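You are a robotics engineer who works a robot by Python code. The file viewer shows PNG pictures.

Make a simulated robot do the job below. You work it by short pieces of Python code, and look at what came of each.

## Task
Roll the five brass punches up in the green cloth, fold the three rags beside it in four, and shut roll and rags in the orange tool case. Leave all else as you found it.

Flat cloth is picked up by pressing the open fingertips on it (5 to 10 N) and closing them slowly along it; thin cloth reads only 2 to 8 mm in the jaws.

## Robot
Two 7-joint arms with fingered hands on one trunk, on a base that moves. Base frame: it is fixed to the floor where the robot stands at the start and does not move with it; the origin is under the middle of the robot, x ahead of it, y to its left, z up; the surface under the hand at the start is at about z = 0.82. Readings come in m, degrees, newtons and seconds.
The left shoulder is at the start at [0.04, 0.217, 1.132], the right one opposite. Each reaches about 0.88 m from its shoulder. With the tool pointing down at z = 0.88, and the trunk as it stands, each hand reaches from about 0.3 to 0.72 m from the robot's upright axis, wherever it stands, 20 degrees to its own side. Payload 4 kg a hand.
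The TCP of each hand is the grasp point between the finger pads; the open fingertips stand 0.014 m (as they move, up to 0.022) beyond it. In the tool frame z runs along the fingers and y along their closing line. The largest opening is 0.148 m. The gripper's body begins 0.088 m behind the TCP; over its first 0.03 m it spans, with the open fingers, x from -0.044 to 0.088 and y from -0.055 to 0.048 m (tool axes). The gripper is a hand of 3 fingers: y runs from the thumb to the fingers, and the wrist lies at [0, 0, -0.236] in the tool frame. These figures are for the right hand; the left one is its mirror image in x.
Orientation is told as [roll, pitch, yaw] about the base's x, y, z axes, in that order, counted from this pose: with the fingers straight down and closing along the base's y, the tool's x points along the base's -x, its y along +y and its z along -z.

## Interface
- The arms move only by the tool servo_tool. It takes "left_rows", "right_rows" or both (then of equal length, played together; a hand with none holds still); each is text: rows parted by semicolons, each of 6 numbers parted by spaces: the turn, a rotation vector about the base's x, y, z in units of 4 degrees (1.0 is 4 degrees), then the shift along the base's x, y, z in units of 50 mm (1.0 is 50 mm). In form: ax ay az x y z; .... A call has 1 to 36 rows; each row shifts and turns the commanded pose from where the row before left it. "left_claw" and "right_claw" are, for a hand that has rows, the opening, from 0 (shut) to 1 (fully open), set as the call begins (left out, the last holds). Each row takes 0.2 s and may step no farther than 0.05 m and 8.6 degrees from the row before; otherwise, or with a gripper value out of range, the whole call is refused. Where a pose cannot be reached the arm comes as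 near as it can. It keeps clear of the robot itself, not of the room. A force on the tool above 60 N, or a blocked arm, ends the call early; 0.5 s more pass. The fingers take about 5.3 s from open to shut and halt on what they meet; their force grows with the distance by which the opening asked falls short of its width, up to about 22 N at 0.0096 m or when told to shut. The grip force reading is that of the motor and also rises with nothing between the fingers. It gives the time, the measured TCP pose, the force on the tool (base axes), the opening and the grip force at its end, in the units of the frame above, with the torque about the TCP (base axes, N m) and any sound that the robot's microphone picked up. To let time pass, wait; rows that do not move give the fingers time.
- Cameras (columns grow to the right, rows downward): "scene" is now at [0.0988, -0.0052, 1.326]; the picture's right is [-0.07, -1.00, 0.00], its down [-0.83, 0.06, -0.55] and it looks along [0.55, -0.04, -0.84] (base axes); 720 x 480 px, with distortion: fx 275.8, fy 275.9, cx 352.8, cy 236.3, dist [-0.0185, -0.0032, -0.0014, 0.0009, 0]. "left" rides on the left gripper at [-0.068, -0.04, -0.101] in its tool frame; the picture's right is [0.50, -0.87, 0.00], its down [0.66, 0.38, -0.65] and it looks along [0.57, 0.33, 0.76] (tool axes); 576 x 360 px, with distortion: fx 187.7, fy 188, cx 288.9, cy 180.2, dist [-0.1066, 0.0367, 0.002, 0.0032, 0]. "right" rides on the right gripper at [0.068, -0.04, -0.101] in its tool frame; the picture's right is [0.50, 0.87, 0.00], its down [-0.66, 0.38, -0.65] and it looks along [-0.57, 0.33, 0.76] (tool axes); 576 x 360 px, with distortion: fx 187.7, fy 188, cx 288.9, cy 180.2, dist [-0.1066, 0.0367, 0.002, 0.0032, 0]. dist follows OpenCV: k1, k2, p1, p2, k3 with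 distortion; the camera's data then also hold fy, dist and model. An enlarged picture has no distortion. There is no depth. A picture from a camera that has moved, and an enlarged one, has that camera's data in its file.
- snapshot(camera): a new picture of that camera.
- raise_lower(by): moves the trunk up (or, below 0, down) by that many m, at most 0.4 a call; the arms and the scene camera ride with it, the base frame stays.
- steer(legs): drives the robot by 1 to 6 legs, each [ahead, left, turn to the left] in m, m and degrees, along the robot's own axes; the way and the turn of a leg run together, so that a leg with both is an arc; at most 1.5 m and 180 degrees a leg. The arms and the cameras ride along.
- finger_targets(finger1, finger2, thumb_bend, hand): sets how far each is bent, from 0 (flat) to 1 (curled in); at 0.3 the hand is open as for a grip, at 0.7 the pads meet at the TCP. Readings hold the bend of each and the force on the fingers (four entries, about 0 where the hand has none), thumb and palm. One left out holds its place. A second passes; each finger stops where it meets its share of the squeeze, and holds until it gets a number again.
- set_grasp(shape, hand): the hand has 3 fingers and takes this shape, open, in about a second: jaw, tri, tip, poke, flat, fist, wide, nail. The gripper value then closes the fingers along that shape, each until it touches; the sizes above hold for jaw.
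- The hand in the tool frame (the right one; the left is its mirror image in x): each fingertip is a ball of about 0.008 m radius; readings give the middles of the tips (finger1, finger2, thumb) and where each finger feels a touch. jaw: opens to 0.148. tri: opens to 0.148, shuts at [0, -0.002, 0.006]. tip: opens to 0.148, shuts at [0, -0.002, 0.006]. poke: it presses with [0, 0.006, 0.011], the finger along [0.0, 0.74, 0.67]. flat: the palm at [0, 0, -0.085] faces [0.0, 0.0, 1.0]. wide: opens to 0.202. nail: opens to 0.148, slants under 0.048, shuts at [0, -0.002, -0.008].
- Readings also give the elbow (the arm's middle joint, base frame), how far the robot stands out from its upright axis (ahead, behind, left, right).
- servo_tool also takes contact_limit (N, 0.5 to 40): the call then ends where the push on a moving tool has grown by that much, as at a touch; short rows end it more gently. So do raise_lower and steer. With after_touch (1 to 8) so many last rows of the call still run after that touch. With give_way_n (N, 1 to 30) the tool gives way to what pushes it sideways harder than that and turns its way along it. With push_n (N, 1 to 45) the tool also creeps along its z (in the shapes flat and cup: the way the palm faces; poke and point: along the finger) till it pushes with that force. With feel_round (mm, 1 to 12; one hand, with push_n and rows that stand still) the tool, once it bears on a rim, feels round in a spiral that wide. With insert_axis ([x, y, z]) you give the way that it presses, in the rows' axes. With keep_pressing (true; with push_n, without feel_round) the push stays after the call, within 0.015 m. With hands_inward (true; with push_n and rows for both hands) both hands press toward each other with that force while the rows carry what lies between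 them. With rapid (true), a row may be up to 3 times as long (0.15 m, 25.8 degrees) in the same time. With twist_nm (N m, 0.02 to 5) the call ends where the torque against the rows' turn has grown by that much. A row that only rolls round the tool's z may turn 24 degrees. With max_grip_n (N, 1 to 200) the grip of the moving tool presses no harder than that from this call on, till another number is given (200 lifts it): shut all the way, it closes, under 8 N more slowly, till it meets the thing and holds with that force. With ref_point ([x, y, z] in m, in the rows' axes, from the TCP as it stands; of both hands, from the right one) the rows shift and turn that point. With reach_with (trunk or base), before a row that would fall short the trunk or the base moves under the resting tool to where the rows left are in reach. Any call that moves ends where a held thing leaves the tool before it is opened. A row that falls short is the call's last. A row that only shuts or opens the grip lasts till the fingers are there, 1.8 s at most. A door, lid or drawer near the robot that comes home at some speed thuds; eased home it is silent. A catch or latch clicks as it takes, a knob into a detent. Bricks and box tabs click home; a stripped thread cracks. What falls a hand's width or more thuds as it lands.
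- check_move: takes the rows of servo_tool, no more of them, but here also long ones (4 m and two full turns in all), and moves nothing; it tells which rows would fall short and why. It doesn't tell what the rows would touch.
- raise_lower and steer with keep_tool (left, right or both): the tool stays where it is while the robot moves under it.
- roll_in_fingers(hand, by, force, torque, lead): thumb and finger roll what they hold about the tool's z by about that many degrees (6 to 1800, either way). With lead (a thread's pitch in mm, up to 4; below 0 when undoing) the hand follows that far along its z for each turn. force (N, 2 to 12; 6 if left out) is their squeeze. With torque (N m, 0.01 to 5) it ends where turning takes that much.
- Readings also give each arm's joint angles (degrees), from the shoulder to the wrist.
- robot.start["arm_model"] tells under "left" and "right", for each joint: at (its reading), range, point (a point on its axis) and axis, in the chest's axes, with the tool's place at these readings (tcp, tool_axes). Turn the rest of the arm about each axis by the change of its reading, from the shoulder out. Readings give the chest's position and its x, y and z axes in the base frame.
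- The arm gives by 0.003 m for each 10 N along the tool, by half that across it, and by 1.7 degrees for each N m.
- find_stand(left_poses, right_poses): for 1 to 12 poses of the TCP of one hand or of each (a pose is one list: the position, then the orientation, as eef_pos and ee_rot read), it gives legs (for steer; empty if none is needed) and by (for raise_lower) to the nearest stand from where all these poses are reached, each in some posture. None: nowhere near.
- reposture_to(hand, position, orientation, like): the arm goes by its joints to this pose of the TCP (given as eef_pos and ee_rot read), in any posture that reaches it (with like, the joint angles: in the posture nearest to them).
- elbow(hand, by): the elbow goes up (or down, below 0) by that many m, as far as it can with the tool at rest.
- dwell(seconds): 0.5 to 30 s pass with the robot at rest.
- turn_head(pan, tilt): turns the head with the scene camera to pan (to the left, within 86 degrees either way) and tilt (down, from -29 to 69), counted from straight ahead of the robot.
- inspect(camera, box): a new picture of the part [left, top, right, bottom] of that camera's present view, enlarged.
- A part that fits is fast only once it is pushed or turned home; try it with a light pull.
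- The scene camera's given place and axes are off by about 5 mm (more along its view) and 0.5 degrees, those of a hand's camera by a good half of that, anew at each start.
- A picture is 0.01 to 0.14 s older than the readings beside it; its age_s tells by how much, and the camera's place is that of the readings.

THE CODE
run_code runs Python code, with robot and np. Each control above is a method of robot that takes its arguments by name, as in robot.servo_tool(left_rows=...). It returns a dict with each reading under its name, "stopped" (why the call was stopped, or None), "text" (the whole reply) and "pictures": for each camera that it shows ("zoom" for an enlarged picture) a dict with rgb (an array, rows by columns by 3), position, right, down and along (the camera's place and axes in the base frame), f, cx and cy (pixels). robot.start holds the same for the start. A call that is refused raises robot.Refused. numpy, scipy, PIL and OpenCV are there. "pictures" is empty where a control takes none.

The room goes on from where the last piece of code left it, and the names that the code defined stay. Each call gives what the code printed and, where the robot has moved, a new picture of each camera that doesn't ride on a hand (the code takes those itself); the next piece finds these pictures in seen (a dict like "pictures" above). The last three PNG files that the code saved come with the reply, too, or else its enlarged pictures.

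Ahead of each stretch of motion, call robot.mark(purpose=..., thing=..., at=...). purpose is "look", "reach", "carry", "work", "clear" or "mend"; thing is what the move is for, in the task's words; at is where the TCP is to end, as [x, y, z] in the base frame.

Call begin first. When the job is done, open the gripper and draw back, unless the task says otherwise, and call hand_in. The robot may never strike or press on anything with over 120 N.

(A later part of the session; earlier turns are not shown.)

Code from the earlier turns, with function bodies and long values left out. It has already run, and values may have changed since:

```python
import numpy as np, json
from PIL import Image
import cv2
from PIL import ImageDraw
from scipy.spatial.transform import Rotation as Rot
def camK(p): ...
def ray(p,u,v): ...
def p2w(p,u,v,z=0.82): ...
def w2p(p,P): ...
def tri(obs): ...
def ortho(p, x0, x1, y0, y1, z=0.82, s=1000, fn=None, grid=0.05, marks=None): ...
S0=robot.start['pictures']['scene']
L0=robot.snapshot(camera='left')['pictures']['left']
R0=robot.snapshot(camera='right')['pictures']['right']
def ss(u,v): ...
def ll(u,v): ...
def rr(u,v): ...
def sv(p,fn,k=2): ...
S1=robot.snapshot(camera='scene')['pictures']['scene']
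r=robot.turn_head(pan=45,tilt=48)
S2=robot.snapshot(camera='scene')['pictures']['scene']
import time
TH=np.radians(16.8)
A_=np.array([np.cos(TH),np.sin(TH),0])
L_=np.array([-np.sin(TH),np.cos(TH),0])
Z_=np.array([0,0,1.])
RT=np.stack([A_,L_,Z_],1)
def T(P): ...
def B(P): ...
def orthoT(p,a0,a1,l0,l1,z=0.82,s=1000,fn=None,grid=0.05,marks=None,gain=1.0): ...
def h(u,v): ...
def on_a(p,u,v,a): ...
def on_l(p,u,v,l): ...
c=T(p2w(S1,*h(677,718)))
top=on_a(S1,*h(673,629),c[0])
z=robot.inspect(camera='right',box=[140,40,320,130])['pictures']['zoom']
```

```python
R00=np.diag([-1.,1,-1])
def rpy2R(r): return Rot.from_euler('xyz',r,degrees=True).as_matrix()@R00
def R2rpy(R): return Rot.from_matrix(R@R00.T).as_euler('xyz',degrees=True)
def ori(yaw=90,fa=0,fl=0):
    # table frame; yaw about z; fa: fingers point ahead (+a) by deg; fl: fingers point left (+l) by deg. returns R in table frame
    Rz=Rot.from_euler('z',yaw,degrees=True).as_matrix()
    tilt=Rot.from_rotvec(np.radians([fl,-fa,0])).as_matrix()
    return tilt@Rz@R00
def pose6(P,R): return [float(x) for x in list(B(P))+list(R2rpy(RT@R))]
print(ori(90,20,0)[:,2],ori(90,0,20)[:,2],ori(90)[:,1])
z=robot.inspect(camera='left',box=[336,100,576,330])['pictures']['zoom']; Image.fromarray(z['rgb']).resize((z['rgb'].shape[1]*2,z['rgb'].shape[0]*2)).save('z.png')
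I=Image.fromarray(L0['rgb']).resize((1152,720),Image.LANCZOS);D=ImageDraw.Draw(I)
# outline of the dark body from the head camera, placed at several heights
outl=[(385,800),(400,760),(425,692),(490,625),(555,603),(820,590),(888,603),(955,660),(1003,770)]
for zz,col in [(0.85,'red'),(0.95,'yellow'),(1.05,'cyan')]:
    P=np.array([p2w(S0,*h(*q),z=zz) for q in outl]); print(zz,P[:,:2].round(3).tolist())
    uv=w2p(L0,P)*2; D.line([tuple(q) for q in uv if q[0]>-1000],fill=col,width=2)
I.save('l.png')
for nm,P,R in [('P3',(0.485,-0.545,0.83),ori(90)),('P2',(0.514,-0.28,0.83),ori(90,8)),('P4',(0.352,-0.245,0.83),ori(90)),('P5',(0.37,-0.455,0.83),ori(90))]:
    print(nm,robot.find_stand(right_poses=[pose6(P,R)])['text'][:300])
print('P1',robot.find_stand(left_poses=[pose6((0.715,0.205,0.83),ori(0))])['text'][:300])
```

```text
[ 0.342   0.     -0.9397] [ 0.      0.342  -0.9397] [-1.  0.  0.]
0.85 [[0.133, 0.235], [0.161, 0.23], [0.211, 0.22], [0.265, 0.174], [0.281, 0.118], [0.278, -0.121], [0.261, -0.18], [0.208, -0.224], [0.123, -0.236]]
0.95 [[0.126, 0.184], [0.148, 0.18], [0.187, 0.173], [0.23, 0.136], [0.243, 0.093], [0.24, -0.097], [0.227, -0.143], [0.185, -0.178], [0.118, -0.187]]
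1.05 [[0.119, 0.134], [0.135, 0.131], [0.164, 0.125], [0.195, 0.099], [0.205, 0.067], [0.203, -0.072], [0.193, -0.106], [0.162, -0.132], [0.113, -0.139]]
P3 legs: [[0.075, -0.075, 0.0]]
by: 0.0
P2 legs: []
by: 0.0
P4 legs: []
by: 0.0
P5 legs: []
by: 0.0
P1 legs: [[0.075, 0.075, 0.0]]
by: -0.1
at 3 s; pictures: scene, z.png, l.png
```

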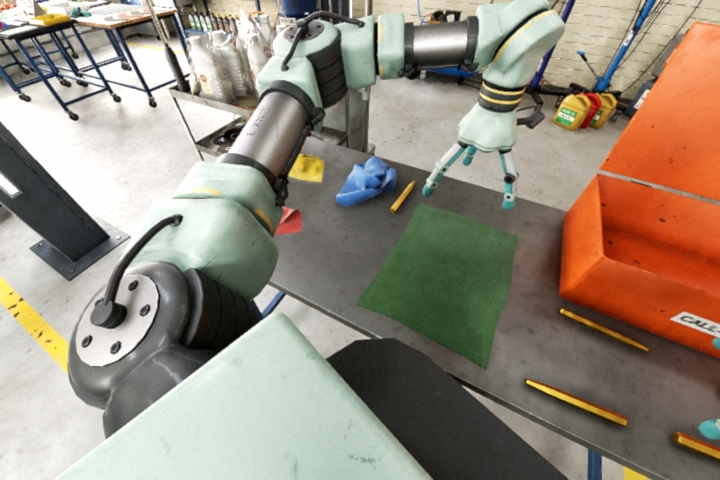

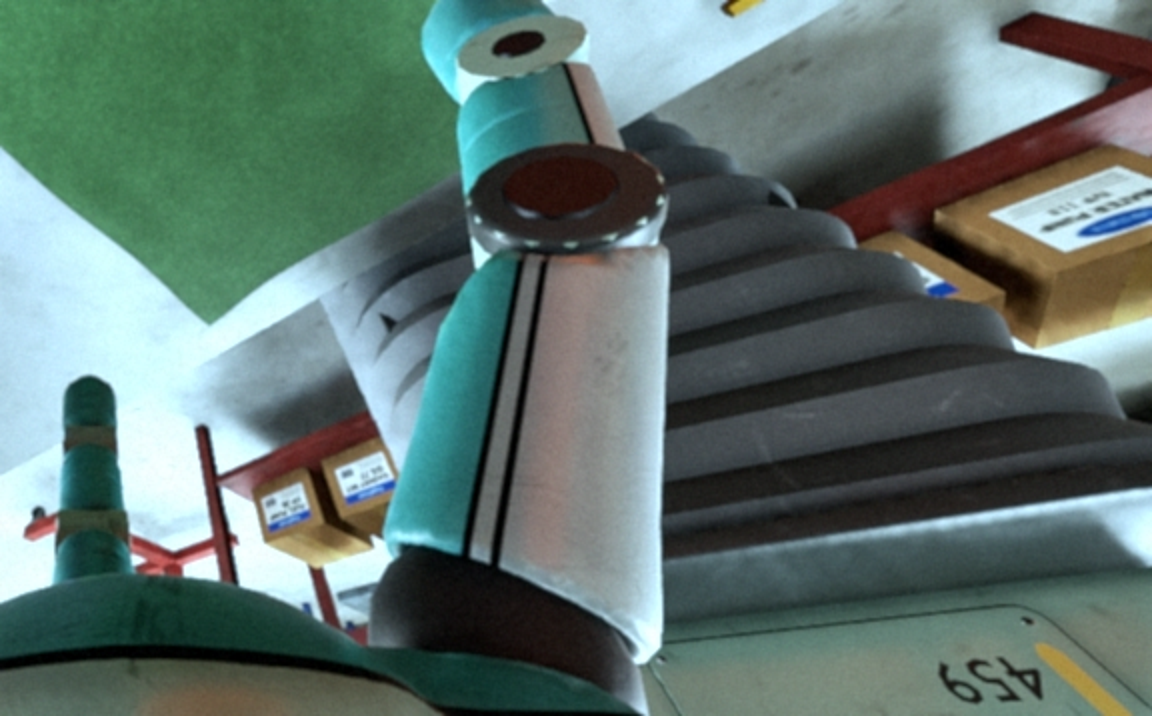

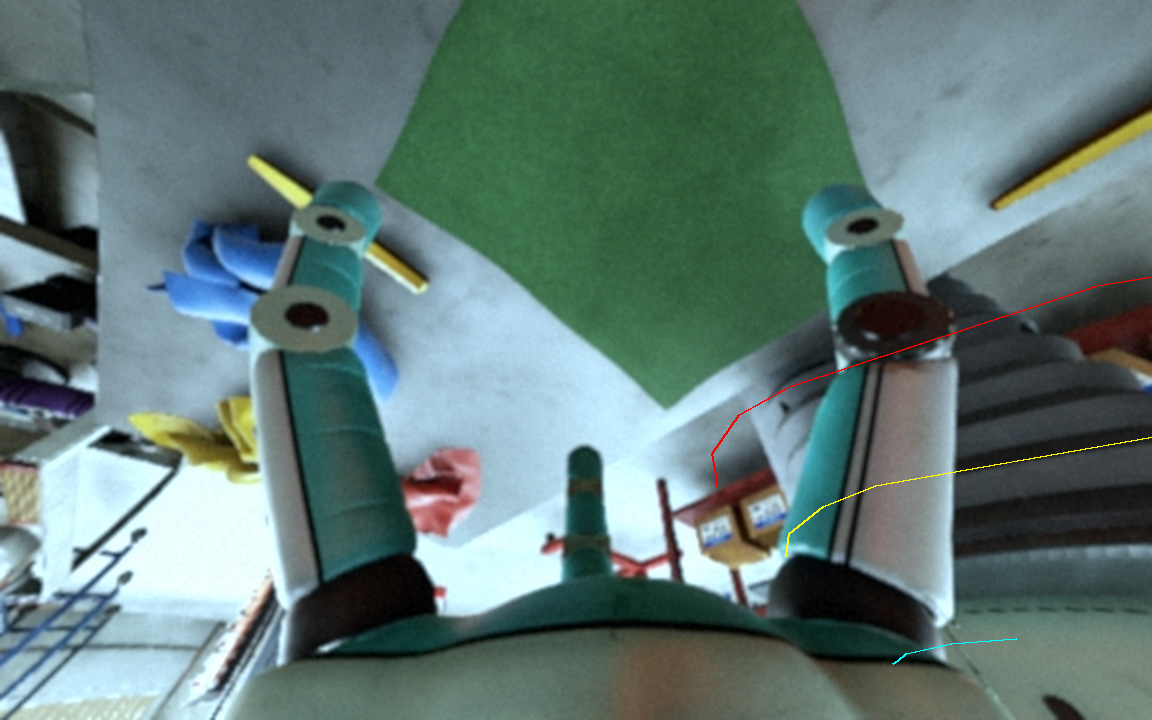

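```python
from scipy.optimize import least_squares
AM=robot.start['arm_model']
def fk(hand,q):
    m=AM[hand]; Rr=np.eye(3); t=np.zeros(3); pts=[]
    for i in range(7):
        ax=np.array(m['axis'][i]); ax=ax/np.linalg.norm(ax); p=np.array(m['point'][i])
        pts.append(Rr@p+t)
        Ri=Rot.from_rotvec(ax*np.radians(q[i]-m['at'][i])).as_matrix()
        t=t+Rr@(p-Ri@p); Rr=Rr@Ri
    return Rr@np.array(m['tcp'])+t, Rr@np.array(m['tool_axes']).T, np.array(pts)
def ik(hand,P,R,stand,q0=None,w=0.002):
    # P,R in table frame; stand=(a,l,chest z), robot facing the table
    m=AM[hand]; q0=np.array(m['at'] if q0 is None else q0,float); rg=np.array(m['range'])
    Pc=np.array(P,float)-np.array([stand[0]+0.005,stand[1],stand[2]])
    def f(q):
        p,Rr,_=fk(hand,q)
        return np.r_[(p-Pc)*10,Rot.from_matrix(Rr@R.T).as_rotvec(),w*np.radians(q-q0)]
    s=least_squares(f,np.clip(q0,rg[:,0]+3,rg[:,1]-3),bounds=(rg[:,0]+2,rg[:,1]-2))
    e=f(s.x); return s.x, np.linalg.norm(e[:3])/10, np.degrees(np.linalg.norm(e[3:6])), fk(hand,s.x)[2][3]+np.array([stand[0]+0.005,stand[1],stand[2]])
def rep(nm,hand,P,R,stand,q0=None):
    q,ep,er,el=ik(hand,P,R,stand,q0); print(nm,hand,'q',q.round(0),'err %.3f %.1f'%(ep,er),'elbow',el.round(2)); return q
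st=(0.04,0.0,1.13)
rep('P3','right',(0.485,-0.545,0.83),ori(90),st)
rep('P2','right',(0.514,-0.28,0.83),ori(90,8),st)
rep('P4','right',(0.352,-0.245,0.83),ori(90),st)
rep('P5','right',(0.37,-0.455,0.83),ori(90),st)
rep('P1','left',(0.715,0.205,0.83),ori(0),st)
rep('P1','left',(0.715,0.205,0.83),ori(180),st)
for a in (0.43,0.6):
    rep('put%.2f'%a,'right',(a,0.02,0.83),ori(90),st); rep('put','left',(a,0.02,0.83),ori(90),st)
rep('far edge','right',(0.685,-0.05,0.83),ori(90),st)
rep('far edge','left',(0.685,0.09,0.83),ori(90),st)
for a,f in [(0.6,-20),(0.55,-25),(0.55,55),(0.5,55),(0.45,25),(0.45,-55)]:
    rep('roll a%.2f f%d'%(a,f),'right',(a,0.02,0.85),ori(90,f),st)
print(np.linalg.norm(np.array(AM['left']['point'][1])-AM['left']['point'][3]),np.linalg.norm(np.array(AM['left']['point'][5])-AM['left']['point'][3]))
orthoT(S0,0.3,0.85,-0.15,0.4,s=1800,z=0.824,fn='o1.png');orthoT(L0,0.3,0.85,-0.15,0.4,s=1800,z=0.824,fn='o2.png');orthoT(S2,0.3,0.85,-0.15,0.4,s=1800,z=0.824,fn='o3.png')
```

```text
P3 right q [  83.   74.  -93.   83. -120.   96.  -20.] err 0.000 0.0 elbow [ 0.21 -0.56  1.11]
P2 right q [  85.   55.  -96.  113. -131.   93.   32.] err 0.000 0.0 elbow [ 0.31 -0.5   1.11]
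P4 right q [  83.   59.  -98.  141. -135.  101.   52.] err 0.000 0.0 elbow [ 0.29 -0.52  1.1 ]
P5 right q [  81.   87.  -94.  120. -125.   95.    5.] err 0.000 0.0 elbow [ 0.13 -0.58  1.12]
P1 left q [  85.   11.  -95.   28. -118.  100. -104.] err 0.000 0.0 elbow [0.44 0.26 1.1 ]
P1 left q [  82.   11.  -79.   28. -135.  106.   73.] err 0.000 0.0 elbow [0.44 0.26 1.09]
put0.43 right q [  83.   11.  -94.  109. -131.  105.   65.] err 0.000 0.0 elbow [ 0.44 -0.26  1.09]
put left q [  65.   16.  -73.  114. -162.  139.   39.] err 0.000 0.0 elbow [0.41 0.29 0.99]
put0.60 right q [  84.    4.  -93.   66. -125.  102.   30.] err 0.000 0.0 elbow [ 0.44 -0.21  1.09]
put left q [  75.    9.  -77.   71. -147.  118.   20.] err 0.000 0.0 elbow [0.44 0.24 1.05]
far edge right q [  84.    0.  -91.   36. -124.  102.    4.] err 0.000 0.0 elbow [ 0.44 -0.19  1.09]
far edge left q [  82.    6.  -84.   42. -132.  106.    2.] err 0.000 0.0 elbow [0.44 0.23 1.08]
roll a0.60 f-20 right q [  84.  -17.  -92.   11. -127.  128.  -17.] err 0.000 0.5 elbow [ 0.42 -0.08  1.1 ]
roll a0.55 f-25 right q [  84.   -4.  -94.   43. -116.  125.    4.] err 0.000 0.0 elbow [ 0.44 -0.16  1.1 ]
roll a0.55 f55 right q [ 113.  -18. -145.  116. -162.   85.  133.] err 0.001 1.8 elbow [ 0.4  -0.09  1.24]
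roll a0.50 f55 right q [ 113.  -21. -142.  124. -162.   92.  136.] err 0.001 2.8 elbow [ 0.4  -0.07  1.24]
roll a0.45 f25 right q [  90.    7. -105.  123. -155.  108.   85.] err 0.000 0.0 elbow [ 0.45 -0.23  1.13]
roll a0.45 f-55 right q [  79.   -6. -104.   38. -109.  150.  -14.] err 0.000 0.0 elbow [ 0.43 -0.15  1.06]
0.3664758245778294 0.27943423197596967
at 3 s; pictures: o1.png, o2.png, o3.png
```

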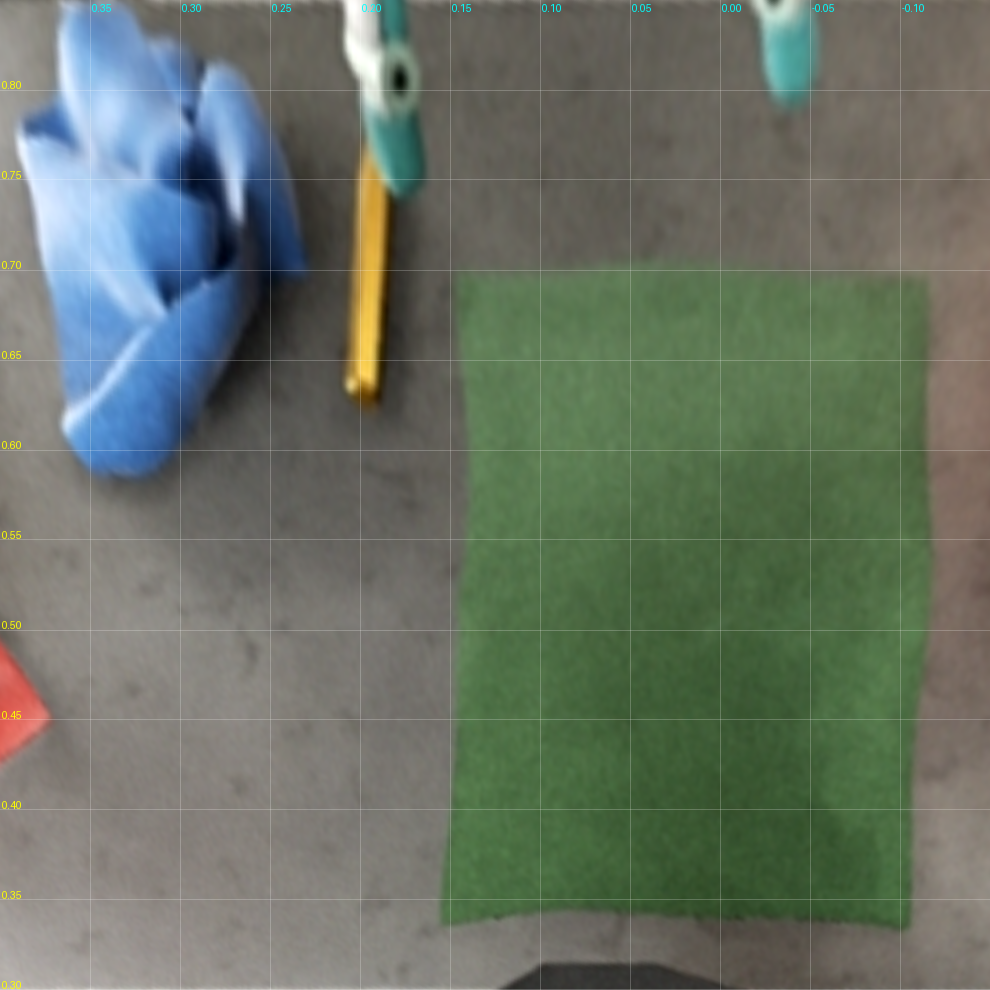

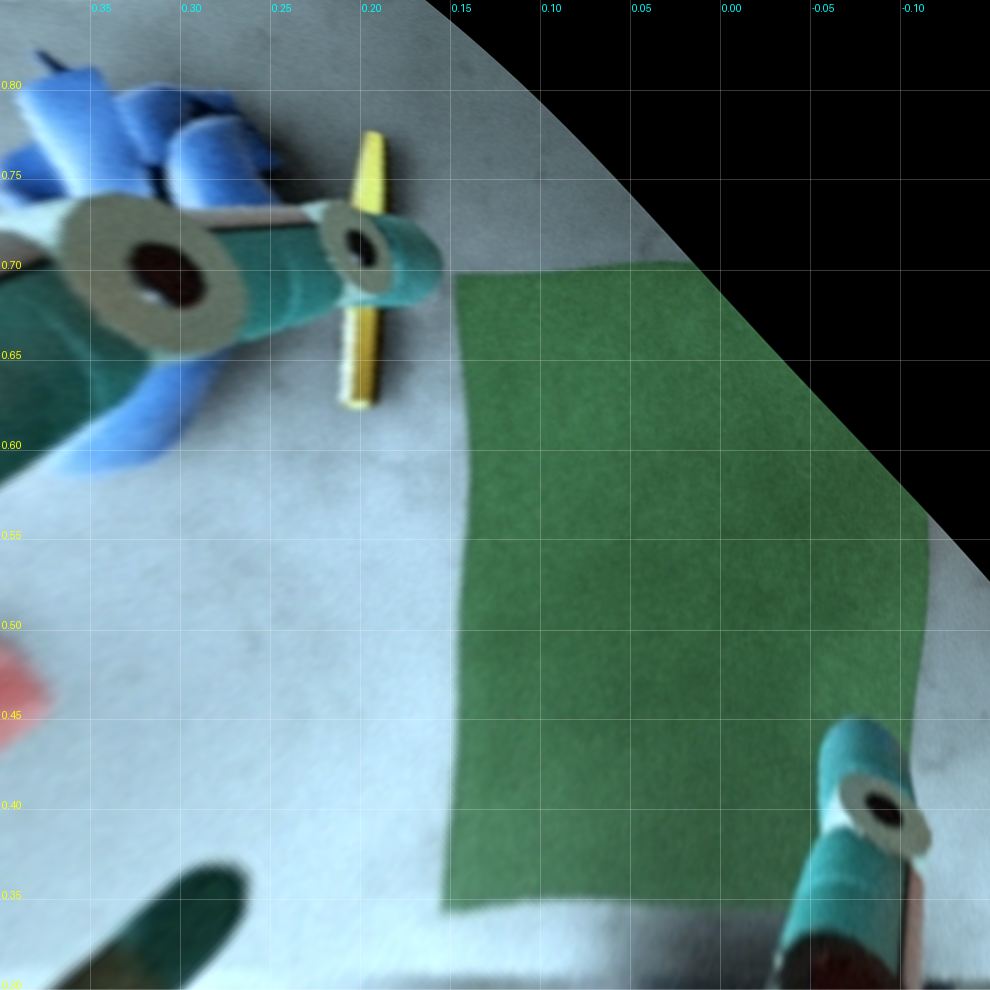

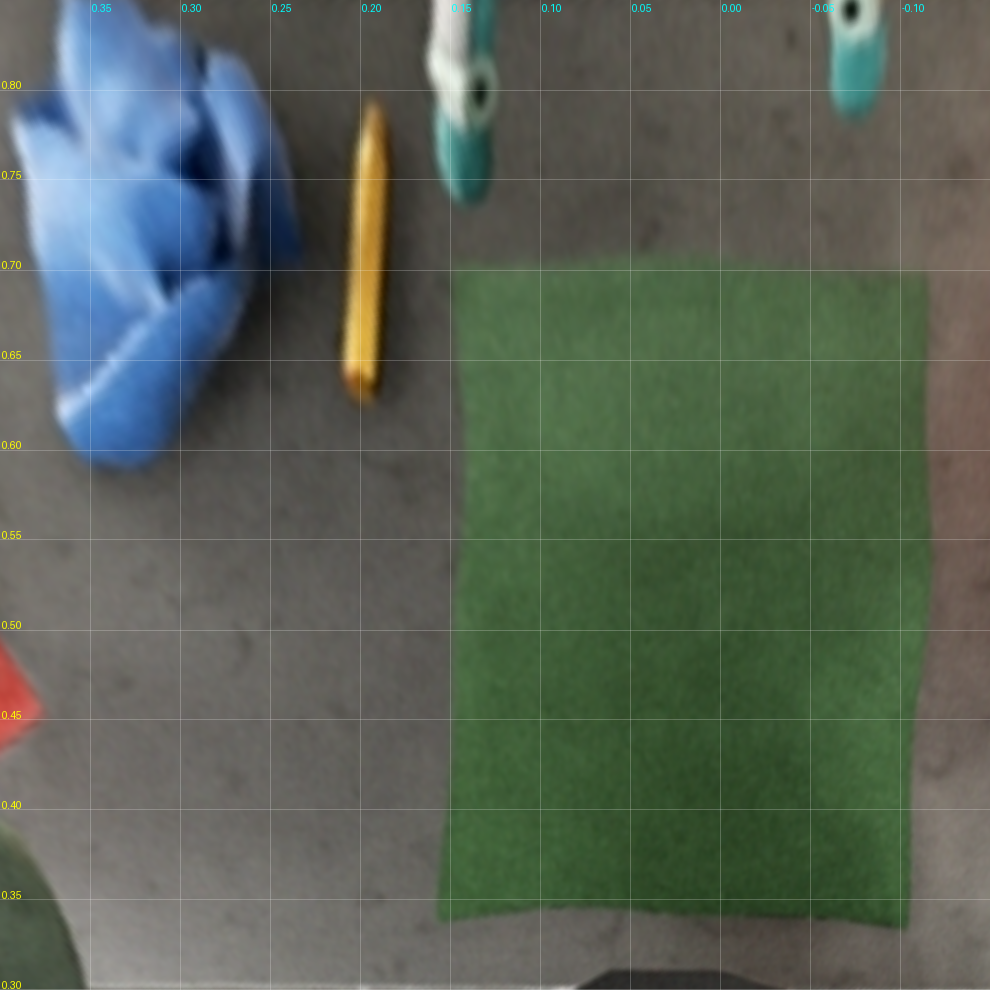

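```python
from scipy.spatial.transform import Slerp
ST={'r':robot.start}
def upd(r):
    if 'left_eef_pos' in r: ST['r']=r
    return r
def cur(hand):
    r=ST['r']; return T(r[hand+'_eef_pos']), RT.T@rpy2R(r[hand+'_ee_rot'])
def tips(hand,r=None):
    r=r or ST['r']; P=T(r[hand+'_eef_pos']); R=RT.T@rpy2R(r[hand+'_ee_rot'])
    return P+np.array(r[hand+'_fingertips'])@R.T
def show(r=None,hands=('left','right')):
    r=r or ST['r']
    print('t=%.1f stopped=%s'%(r['time_s'],r.get('stopped')),'base',r['robot x, y, heading'],'chest z',r['chest position'][2])
    for hd in hands:
        R=RT.T@rpy2R(r[hd+'_ee_rot'])
        print(' ',hd,'P',T(r[hd+'_eef_pos']).round(4),'rpy',R2rpy(R).round(1),'F',T(r[hd+'_wrist_force']).round(1),'gap',r[hd+'_finger_gap'],'grip',r[hd+'_grasp_force'],r[hd+'_shape'],'ff',r[hd+'_finger forces'][:5],'q',np.round(r[hd+'_joint angles']).astype(int).tolist())
    known=('time_s','left_','right_','trunk travel','robot x','stands out','chest','head pan')
    ex=[l for l in r['text'].split('\n') if l.strip() and not l.startswith(known)]
    if ex: print('  *',' | '.join(ex))
def dense(P0,R0,wps,blend=0.04):
    Ps=[np.array(P0,float)]+[np.array(w[0],float) for w in wps]
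    Rs=[R0]
    for w in wps: Rs.append(Rs[-1] if len(w)<2 or w[1] is None else w[1])
    n=len(Ps)-1
    rot=Rot.from_matrix(np.array(Rs)); sl=Slerp(np.arange(n+1),rot)
    us=np.linspace(0,n,n*100+1)
    P=np.array([Ps[min(int(u),n-1)]+(u-min(int(u),n-1))*(Ps[min(int(u),n-1)+1]-Ps[min(int(u),n-1)]) for u in us])
    for k in range(1,n):
        l0=np.linalg.norm(Ps[k]-Ps[k-1]);l1=np.linalg.norm(Ps[k+1]-Ps[k])
        if min(l0,l1)<1e-4 or blend<=0: continue
        b=min(blend,0.45*l0,0.45*l1); i0=int(round(100*k-100*b/l0)); i1=int(round(100*k+100*b/l1))
        a0,a1=P[i0].copy(),P[i1].copy()
        s=np.r_[np.linspace(0,.5,100*k-i0+1)[:-1],np.linspace(.5,1,i1-100*k+1)][:,None]
        P[i0:i1+1]=(1-s)**2*a0+2*s*(1-s)*Ps[k]+s*s*a1
    return P,sl(us)
def plan(hand,wps,v=0.2,w=36,blend=0.04,start=None):
    P0,R0=start or cur(hand)
    P,R=dense(P0,R0,wps,blend)
    dl=np.linalg.norm(np.diff(P,axis=0),axis=1); da=np.degrees((R[1:]*R[:-1].inv()).magnitude())
    t=np.r_[0,np.cumsum(np.maximum(np.maximum(dl/v,da/w),1e-9))]
    return P,R,t
def rows_of(pl,N,ease=True):
    P,R,t=pl
    wt=np.ones(N)
    if ease and N>=3: wt[0]=.5; wt[-1]=.45
    if ease and N>=6: wt[0]=.4; wt[1]=.85; wt[-2]=.7; wt[-1]=.3
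    tt=np.r_[0,np.cumsum(wt)]/wt.sum()*t[-1]; tt[-1]=t[-1]; tt=np.minimum(tt,t[-1])
    Pi=np.stack([np.interp(tt,t,P[:,k]) for k in range(3)],1); Ri=Slerp(t,R)(tt)
    dP=B(np.diff(Pi,axis=0))/0.05; dR=B(np.degrees((Ri[1:]*Ri[:-1].inv()).as_rotvec()))/4
    return np.c_[dR,dP]
def txt(rows): return '; '.join(' '.join('%.4f'%x for x in r) for r in rows)
def mkrows(left=None,right=None,v=0.2,w=36,blend=0.04,ease=True,n=None):
    pl={hd:plan(hd,wp,v,w,blend) for hd,wp in (('left',left),('right',right)) if wp is not None}
    N0=max(p[2][-1] for p in pl.values())/0.2
    N=int(np.ceil(N0+(1.75 if (ease and N0>4) else (1.05 if ease and N0>1 else 0)))); N=max(N,1,n or 0)
    return {hd:rows_of(p,N,ease) for hd,p in pl.items()}
GAP=0.148
def go(left=None,right=None,v=0.2,w=36,blend=0.04,ease=True,n=None,lg=None,rg=None,hold=0,check=False,quiet=False,**kw):
    rows=mkrows(left,right,v,w,blend,ease,n)
    rows={hd:np.r_[x,np.zeros((hold,6))] for hd,x in rows.items()}
    N=len(next(iter(rows.values())))
    if check:
        c=robot.check_move(**{hd+'_rows':txt(x) for hd,x in rows.items()}); print('check',N,c['text'][:600]); return c
    for i in range(0,N,36):
        a={hd+'_rows':txt(x[i:i+36]) for hd,x in rows.items()}
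        if i==0:
            if lg is not None: a['left_claw']=float(np.clip(lg/GAP,0,1))
            if rg is not None: a['right_claw']=float(np.clip(rg/GAP,0,1))
        t0=time.time(); r=upd(robot.servo_tool(**a,**kw))
        if r['stopped']: break
    if not quiet: show(r,tuple(rows)); print('  wall %.0fs rows %d'%(time.time()-t0,N))
    return r
def still(hands,n=3,lg=None,rg=None,quiet=False,**kw):
    if isinstance(hands,str): hands=(hands,)
    a={hd+'_rows':txt(np.zeros((n,6))) for hd in hands}
    if lg is not None: a['left_claw']=float(np.clip(lg/GAP,0,1))
    if rg is not None: a['right_claw']=float(np.clip(rg/GAP,0,1))
    r=upd(robot.servo_tool(**a,**kw))
    if not quiet: show(r,hands)
    return r
def mark(purpose,thing,P): robot.mark(purpose=purpose,thing=thing,at=[float(x) for x in B(P)])
def snap(c): return robot.snapshot(camera=c)['pictures'][c]
def zoom(c,box,fn=None,k=1):
    z=robot.inspect(camera=c,box=[int(x) for x in box])['pictures']['zoom']
    if fn: sv(z,fn,k)
    return z
upd(r)
mark('reach','brass punches',cur('right')[0])
upd(robot.turn_head(pan=0,tilt=52))
t0=time.time()
r=upd(robot.steer(legs=[[0.033,0.003,16.9]],keep_tool='both')); show(); print(time.time()-t0)
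S3=snap('scene'); orthoT(S3,0.25,0.9,-0.75,0.75,s=1000,z=0.824,fn='o1.png')
```

```text
t=7.7 stopped=None base [0.034, 0.0059, 17.0] chest z 1.1309
  left P [0.5815 0.0454 1.0088] rpy [ -0.1   0.2 -16.8] F [1.1 0.9 1.1] gap 0.1479 grip 0.1 jaw ff [0.0, 0.0, 0.0, 0.0, 0.0] q [104, 15, -93, 77, -115, 115, -83]
  right P [ 0.3818 -0.3802  0.9627] rpy [  0.3   0.1 -17. ] F [ 0.4 -0.1  0.1] gap 0.1479 grip 0.1 jaw ff [0.0, 0.0, 0.1, 0.0, 0.0] q [91, 78, -76, 127, -126, 127, 112]
3.1291816234588623
at 8 s; pictures: scene, o1.png
```

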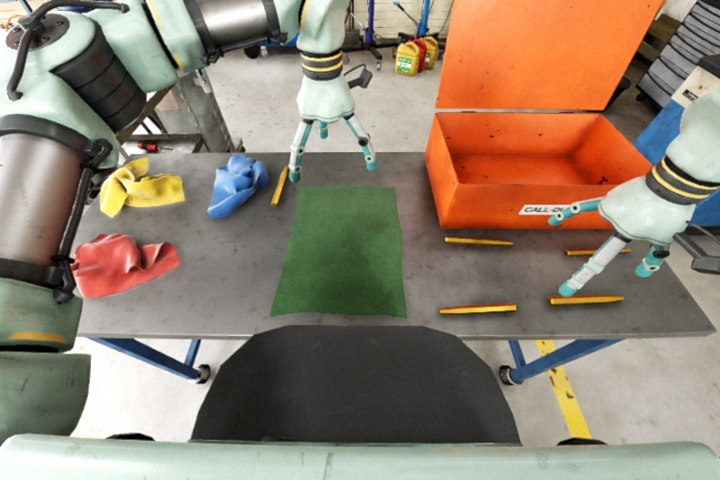

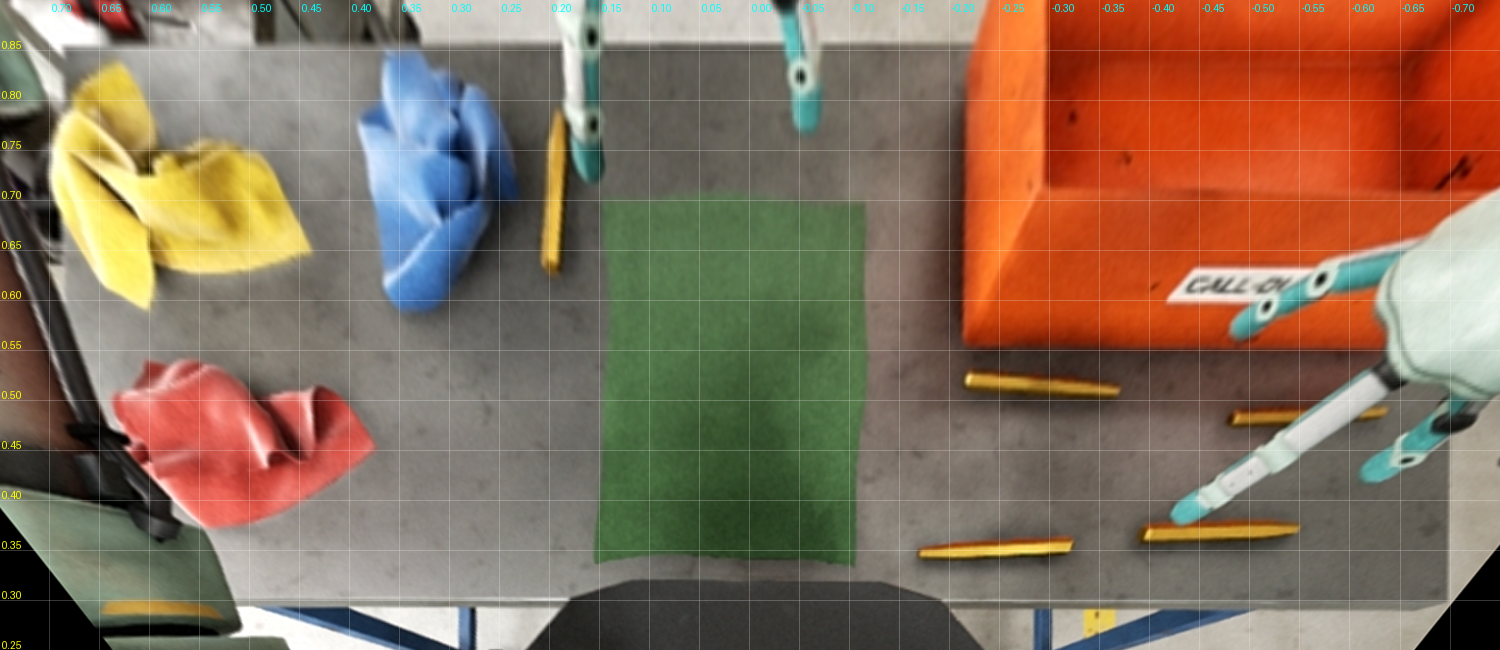

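```python
ZT=0.82
mark('reach','brass punches',(0.369,-0.452,0.87))
upd(robot.set_grasp(shape='nail',hand='right')); upd(robot.set_grasp(shape='nail',hand='left'))
L=[((0.64,0.17,0.96),ori(-8)),((0.693,0.199,0.875),ori(-2))]
Rr=[((0.375,-0.44,0.93),ori(60)),((0.369,-0.452,0.875),ori(91))]
go(left=L,right=Rr,check=True)
r=go(left=L,right=Rr,lg=0.03,rg=0.03,hold=3)
print(r['left_fingertips'],r['right_fingertips'],r['right_bend'])
Lp=snap('left');Rp=snap('right');S=snap('scene')
sv(Rp,'r.png')
I1=orthoT(Rp,0.3,0.45,-0.56,-0.35,z=0.828,s=3000,grid=0.01,marks=tips('right'));I2=orthoT(Lp,0.6,0.8,0.13,0.27,z=0.828,s=3000,grid=0.01,marks=tips('left'))
def side(ims,fn):
    W=sum(i.width for i in ims);H=max(i.height for i in ims);o=Image.new('RGB',(W,H));x=0
    for i in ims: o.paste(i,(x,0));x+=i.width
    o.save(fn)
side([I1,I2],'o.png')
zoom('scene',[480,170,720,330],'z.png',1)
```

```text
check 17 every row is in reach
left fingertips at the last pose, as now bent (base frame): [[0.663, 0.449, 0.87], [0.525, 0.413, 0.87], [0.625, 0.312, 0.87]]
right fingertips at the last pose, as now bent (base frame): [[0.465, -0.406, 0.871], [0.422, -0.27, 0.871], [0.561, -0.3, 0.871]]
t=14.2 stopped=None base [0.034, 0.0059, 17.0] chest z 1.1309
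  left P [0.6923 0.1996 0.8762] rpy [ 0.1 -0.2 -2.2] F [0.3 0.6 0.9] gap 0.0308 grip 0.1 nail ff [0.0, 0.1, 0.0, 0.0, 0.0] q [91, 19, -98, 48, -116, 102, -96]
  right P [ 0.3681 -0.4512  0.8767] rpy [ 0.2 -0.2 90.9] F [0.4 0.5 0.5] gap 0.03 grip 0.1 nail ff [0.0, 0.0, 0.0, 0.0, 0.0] q [82, 88, -85, 122, -125, 106, 0]
  * left joints allow a turn about the tool's z of: [70.0, -280.0] | right joints allow a turn about the tool's z of: [170.0, -170.0]
  wall 5s rows 20
[[-0.0195, 0.0114, -0.0081], [0.0198, 0.0104, -0.008], [-0.0009, -0.0234, -0.0077]] [[0.0203, 0.0104, -0.0081], [-0.0194, 0.0111, -0.0078], [-0.0003, -0.0237, -0.0081]] [0.67, 0.67, 0.55]
at 14 s; pictures: scene, r.png, o.png, z.png
```

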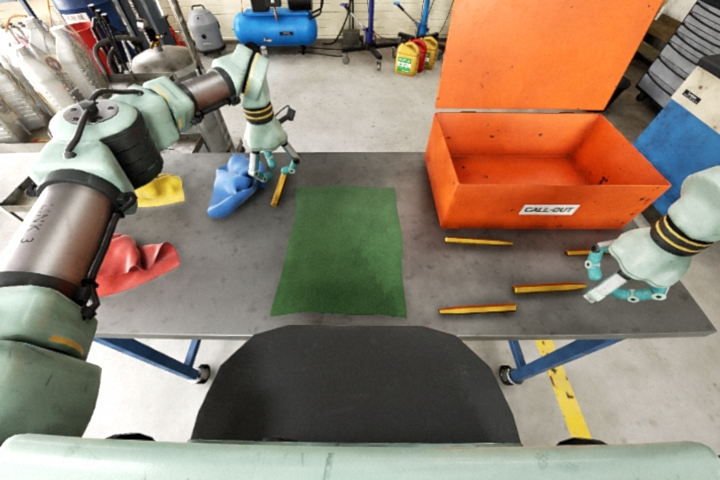

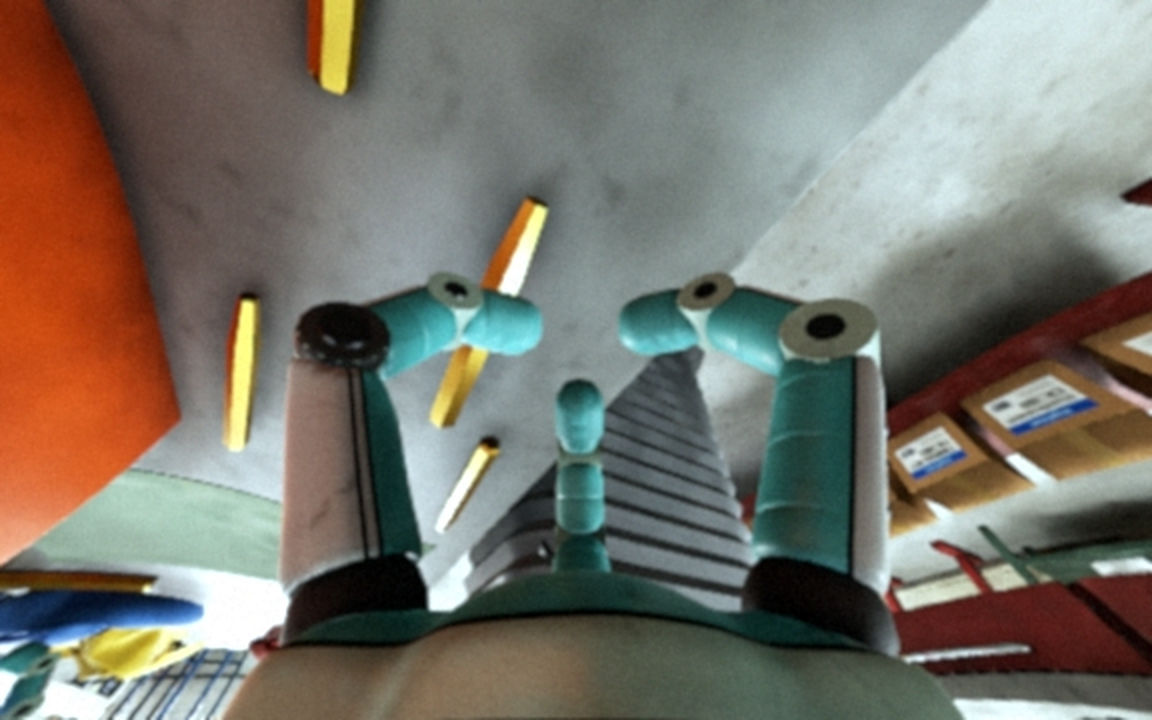

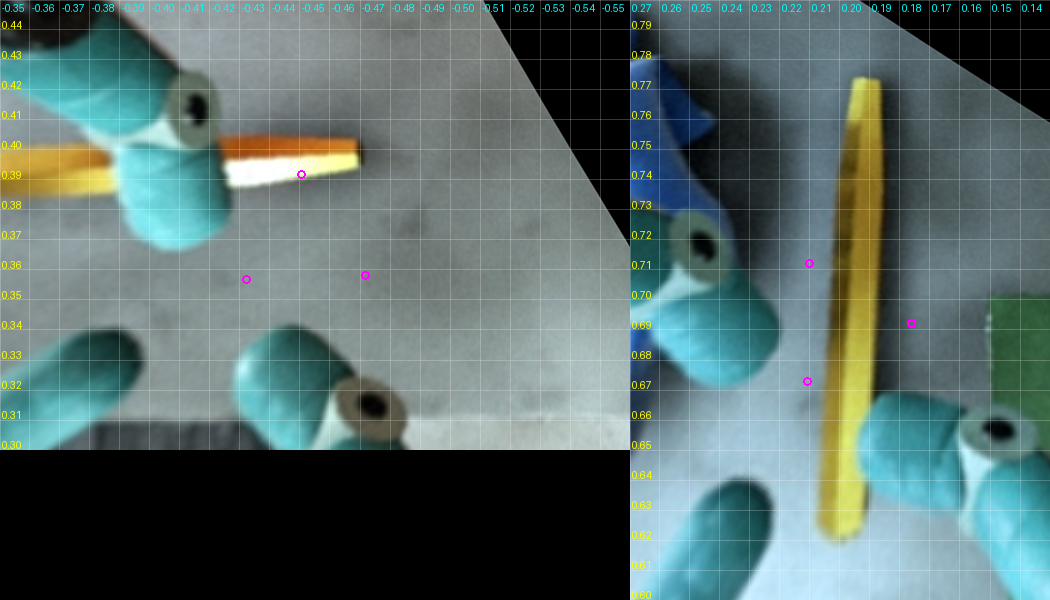

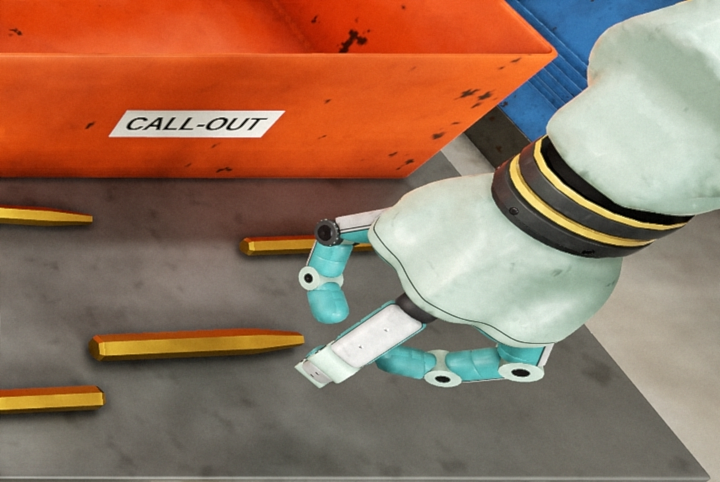

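```python
def rods(p,box,z=0.827,s=2000):
    a0,a1,l0,l1=box
    im=np.array(orthoT(p,a0,a1,l0,l1,z=z,s=s,grid=0)); hsv=cv2.cvtColor(im,cv2.COLOR_RGB2HSV)
    m=((hsv[...,0]>=11)&(hsv[...,0]<=35)&(hsv[...,1]>110)&(hsv[...,2]>70)).astype(np.uint8)
    n,lab,stt,_=cv2.connectedComponentsWithStats(m); out=[]
    for i in range(1,n):
        if stt[i,4]<0.0003*s*s: continue
        rr_,cc=np.nonzero(lab==i); P=np.c_[a1-(rr_+.5)/s,l1-(cc+.5)/s]; c=P.mean(0); u=np.linalg.svd(P-c,full_matrices=False)[2][0]; t=(P-c)@u
        print('  rod c',c.round(4),'ends',(c+u*t.min()).round(4),(c+u*t.max()).round(4),'dir %.1f len %.3f w %.4f'%(np.degrees(np.arctan2(u[1],u[0]))%180,np.ptp(t),len(P)/s/s/np.ptp(t))); out.append((c,u))
    return out
print('scene');rods(S,(0.31,0.545,-0.68,-0.12)); print('hand'); rods(Rp,(0.31,0.545,-0.68,-0.12)); print('R0'); rods(R0,(0.31,0.545,-0.68,-0.12))
mark('reach','brass punches',(0.388,-0.39,0.83))
r=go(left=[((0.692,0.2025,0.86),ori(-3.5)),((0.692,0.2025,0.842),ori(-3.5))],right=[((0.388,-0.39,0.868),ori(91.8)),((0.388,-0.39,0.842),ori(91.8))],lg=0.042,rg=0.042,v=0.1,blend=0.02)
print(tips('left'),tips('right'))
Lp=snap('left');Rp=snap('right')
I1=orthoT(Rp,0.33,0.46,-0.49,-0.30,z=0.828,s=3000,grid=0.01,marks=tips('right'));I2=orthoT(Lp,0.6,0.8,0.13,0.27,z=0.828,s=3000,grid=0.01,marks=tips('left'));side([I1,I2],'o.png')
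```

```text
scene
  rod c [ 0.5134 -0.2835] ends [ 0.5183 -0.2099] [ 0.5076 -0.3707] dir 86.2 len 0.161 w 0.0185
  rod c [ 0.4805 -0.5042] ends [ 0.4784 -0.4725] [ 0.4829 -0.5396] dir 93.9 len 0.067 w 0.0127
  rod c [ 0.3942 -0.3986] ends [ 0.3975 -0.4834] [ 0.3913 -0.3226] dir 92.2 len 0.161 w 0.0160
  rod c [ 0.35   -0.2471] ends [ 0.3544 -0.3224] [ 0.3452 -0.1661] dir 93.4 len 0.156 w 0.0150
hand
  rod c [ 0.5088 -0.2991] ends [ 0.5173 -0.222 ] [ 0.5021 -0.36  ] dir 83.7 len 0.139 w 0.0103
  rod c [ 0.401  -0.4453] ends [ 0.401  -0.4223] [ 0.4011 -0.4698] dir 90.1 len 0.048 w 0.0069
  rod c [ 0.392  -0.3527] ends [ 0.394  -0.3854] [ 0.3897 -0.3157] dir 93.6 len 0.070 w 0.0139
R0
  rod c [ 0.5106 -0.2933] ends [ 0.5146 -0.2171] [ 0.5072 -0.3595] dir 87.0 len 0.143 w 0.0165
  rod c [ 0.483 -0.497] ends [ 0.4861 -0.5285] [ 0.48   -0.4674] dir 95.7 len 0.061 w 0.0158
  rod c [ 0.3721 -0.455 ] ends [ 0.3745 -0.5343] [ 0.3698 -0.3817] dir 91.8 len 0.153 w 0.0131
  rod c [ 0.354  -0.2815] ends [ 0.3553 -0.3136] [ 0.3525 -0.2449] dir 92.4 len 0.069 w 0.0146
t=16.0 stopped=None base [0.034, 0.0059, 17.0] chest z 1.1313
  left P [0.6916 0.2027 0.8416] rpy [-0.3  0.3 -3.2] F [0.9 0.1 1.1] gap 0.0408 grip 0.1 nail ff [0.0, 0.0, 0.1, 0.0, 0.0] q [88, 19, -98, 46, -115, 99, -97]
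  right P [ 0.3881 -0.3892  0.8423] rpy [-0.2 -0.2 91.8] F [0.3 0.  0.6] gap 0.0403 grip 0.0 nail ff [0.1, 0.1, 0.0, 0.0, 0.0] q [81, 79, -90, 126, -128, 100, 15]
  * left joints allow a turn about the tool's z of: [70.0, -280.0] | right joints allow a turn about the tool's z of: [160.0, -190.0]
  wall 2s rows 7
[[0.7175 0.2159 0.8497]
 [0.6672 0.2184 0.8494]
 [0.6902 0.1735 0.8498]] [[ 0.375  -0.4144  0.8501]
 [ 0.3741 -0.3646  0.8505]
 [ 0.417  -0.3884  0.8512]]
at 16 s; pictures: scene, o.png
```

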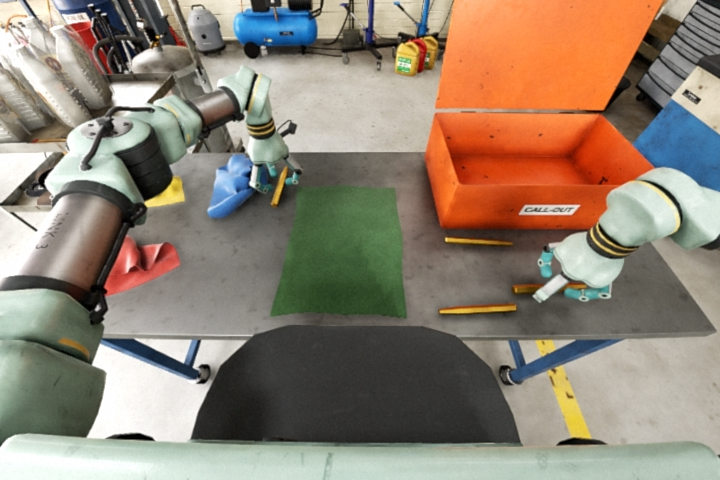

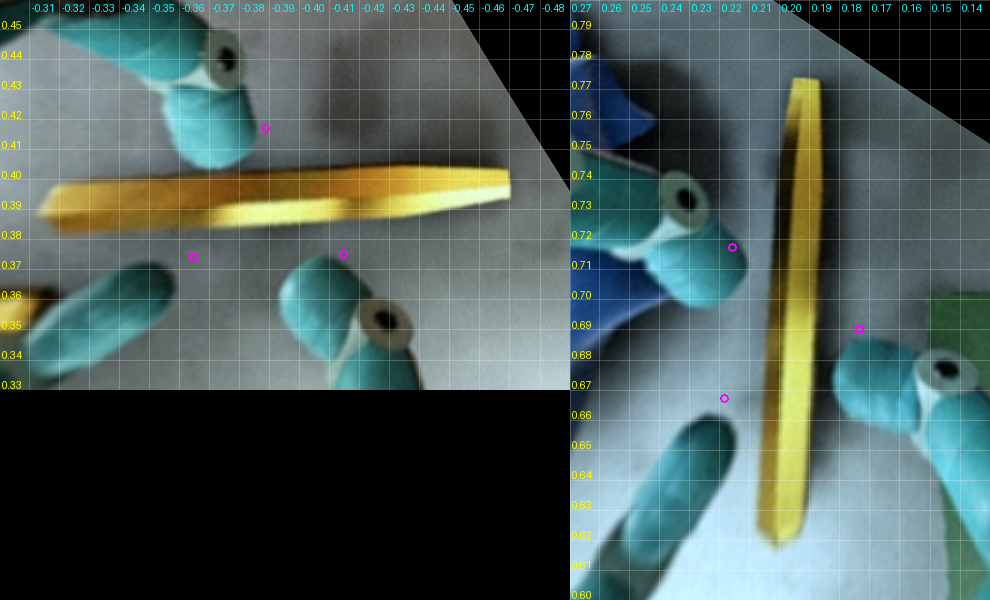

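```python
r=go(left=[((0.692,0.2025,0.826),ori(-3.5))],right=[((0.388,-0.39,0.826),ori(91.8))],v=0.05)
r=still(('left','right'),4,push_n=3)
print(tips('left'),tips('right'))
r=still(('left','right'),6,lg=0,rg=0,push_n=3,max_grip_n=12)
print(tips('left'),tips('right'))
Lp=snap('left');Rp=snap('right'); side([Image.fromarray(Lp['rgb']),Image.fromarray(Rp['rgb'])],'o.png')
```

```text
t=17.0 stopped=None base [0.034, 0.0059, 17.0] chest z 1.1313
  left P [0.6923 0.2033 0.8264] rpy [ 0.3  0.  -3.7] F [0.9 0.6 0.1] gap 0.0408 grip 0.1 nail ff [0.0, 0.1, 0.0, 0.0, 0.0] q [86, 18, -98, 45, -116, 97, -96]
  right P [ 0.388  -0.3909  0.8259] rpy [-0.1  0.2 91.8] F [ 0.5 -0.1  1. ] gap 0.0403 grip 0.1 nail ff [0.1, 0.0, 0.0, 0.1, 0.0] q [79, 78, -91, 125, -129, 98, 16]
  * left joints allow a turn about the tool's z of: [70.0, -280.0] | right joints allow a turn about the tool's z of: [160.0, -190.0]
  wall 1s rows 3
t=18.0 stopped=None base [0.034, 0.0059, 17.0] chest z 1.1313
  left P [0.6916 0.2028 0.8223] rpy [ 0.3  0.1 -3.7] F [0.7 0.5 0.2] gap 0.0408 grip 0.1 nail ff [0.0, 0.0, 0.0, 0.0, 0.0] q [86, 18, -98, 45, -116, 97, -96]
  right P [ 0.3879 -0.3905  0.8248] rpy [-0.2  0.2 91.9] F [ 0.1 -0.3  1.2] gap 0.0403 grip 0.0 nail ff [0.0, 0.1, 0.1, 0.0, 0.0] q [79, 78, -91, 125, -129, 97, 16]
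  * left joints allow a turn about the tool's z of: [70.0, -280.0] | right joints allow a turn about the tool's z of: [160.0, -190.0]
[[0.7177 0.2158 0.8306]
 [0.6673 0.2187 0.8301]
 [0.69   0.1737 0.8301]] [[ 0.3749 -0.4157  0.8327]
 [ 0.3738 -0.3659  0.8329]
 [ 0.4168 -0.3896  0.8337]]
t=21.7 stopped=None base [0.034, 0.0059, 17.0] chest z 1.1314
  left P [0.6916 0.2034 0.8218] rpy [ 0.2  0.  -3.7] F [0.7 0.8 3.4] gap 0.012 grip 12.0 nail ff [15.1, 15.4, 0.0, 0.0, 12.3] q [86, 18, -98, 45, -116, 97, -96]
  right P [ 0.3884 -0.3906  0.8246] rpy [-0.2  0.2 91.9] F [ 0.4 -0.2  2.8] gap 0.0129 grip 5.1 nail ff [0.0, 6.7, 0.0, 0.1, 6.6] q [78, 78, -91, 125, -129, 97, 16]
  * left joints allow a turn about the tool's z of: [70.0, -280.0] | right joints allow a turn about the tool's z of: [160.0, -190.0]
[[0.6975 0.2083 0.8312]
 [0.6861 0.209  0.8316]
 [0.6897 0.1803 0.8289]] [[ 0.3836 -0.3969  0.8338]
 [ 0.3831 -0.3847  0.8325]
 [ 0.4124 -0.3901  0.8324]]
at 22 s; pictures: scene, o.png
```

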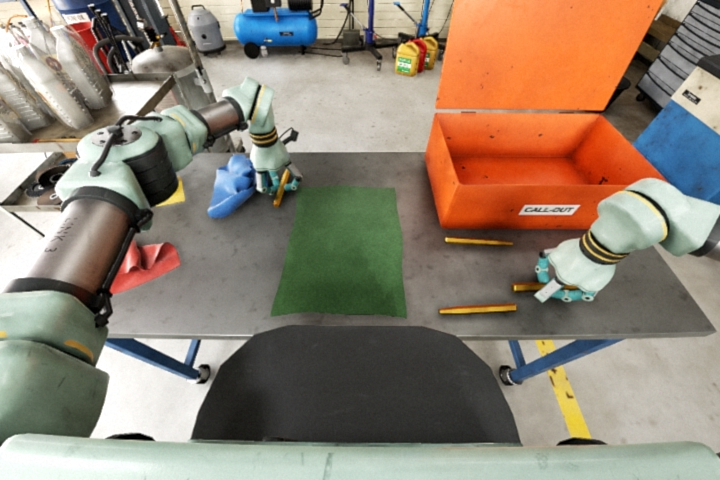

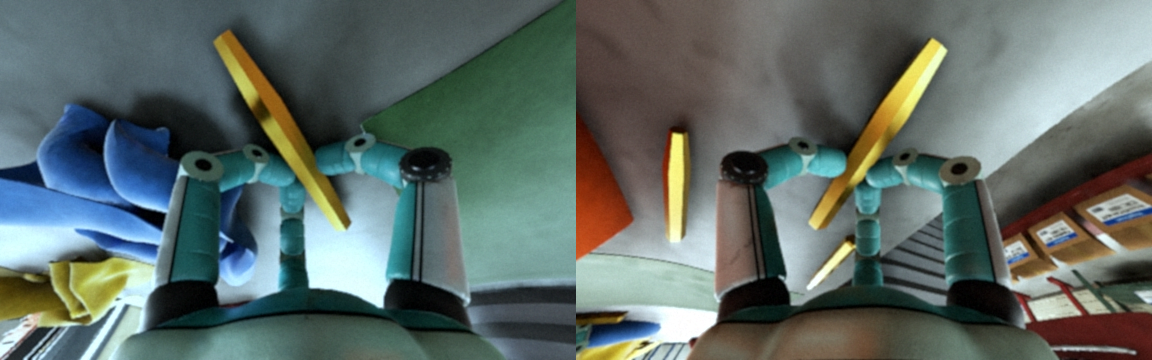

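```python
mark('carry','brass punches',(0.45,0.022,0.83))
pl,_=cur('left');pr,_=cur('right')
r=go(left=[(pl+[0,0,0.045],None)],right=[(pr+[0,0,0.045],None)],v=0.05,max_grip_n=14)
print(tips('left'),tips('right'))
Lp=snap('left');Rp=snap('right'); side([Image.fromarray(Lp['rgb']),Image.fromarray(Rp['rgb'])],'o.png')
a=zoom('scene',[220,130,340,220]);b=zoom('scene',[490,220,640,332]);side([Image.fromarray(a['rgb']),Image.fromarray(b['rgb'])],'z.png')
```

```text
t=23.5 stopped=None base [0.034, 0.0059, 17.0] chest z 1.1313
  left P [0.6923 0.2029 0.8664] rpy [ 0.3  0.  -3.8] F [ 0.1  0.8 -0.9] gap 0.0116 grip 14.3 nail ff [14.5, 0.1, 0.0, 0.0, 11.9] q [91, 19, -99, 47, -115, 101, -97]
  right P [ 0.3882 -0.3905  0.8687] rpy [-0.1  0.2 91.9] F [-0.1 -0.3 -2.8] gap 0.0114 grip 14.1 nail ff [13.9, 0.0, 0.0, 0.0, 12.5] q [84, 79, -88, 126, -127, 106, 12]
  * left joints allow a turn about the tool's z of: [70.0, -280.0] | right joints allow a turn about the tool's z of: [160.0, -190.0]
  wall 3s rows 7
[[0.6982 0.2077 0.8758]
 [0.6867 0.2085 0.8762]
 [0.6915 0.1809 0.873 ]] [[ 0.3835 -0.3967  0.8779]
 [ 0.383  -0.3845  0.8766]
 [ 0.4108 -0.3894  0.8766]]
at 24 s; pictures: scene, o.png, z.png
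```

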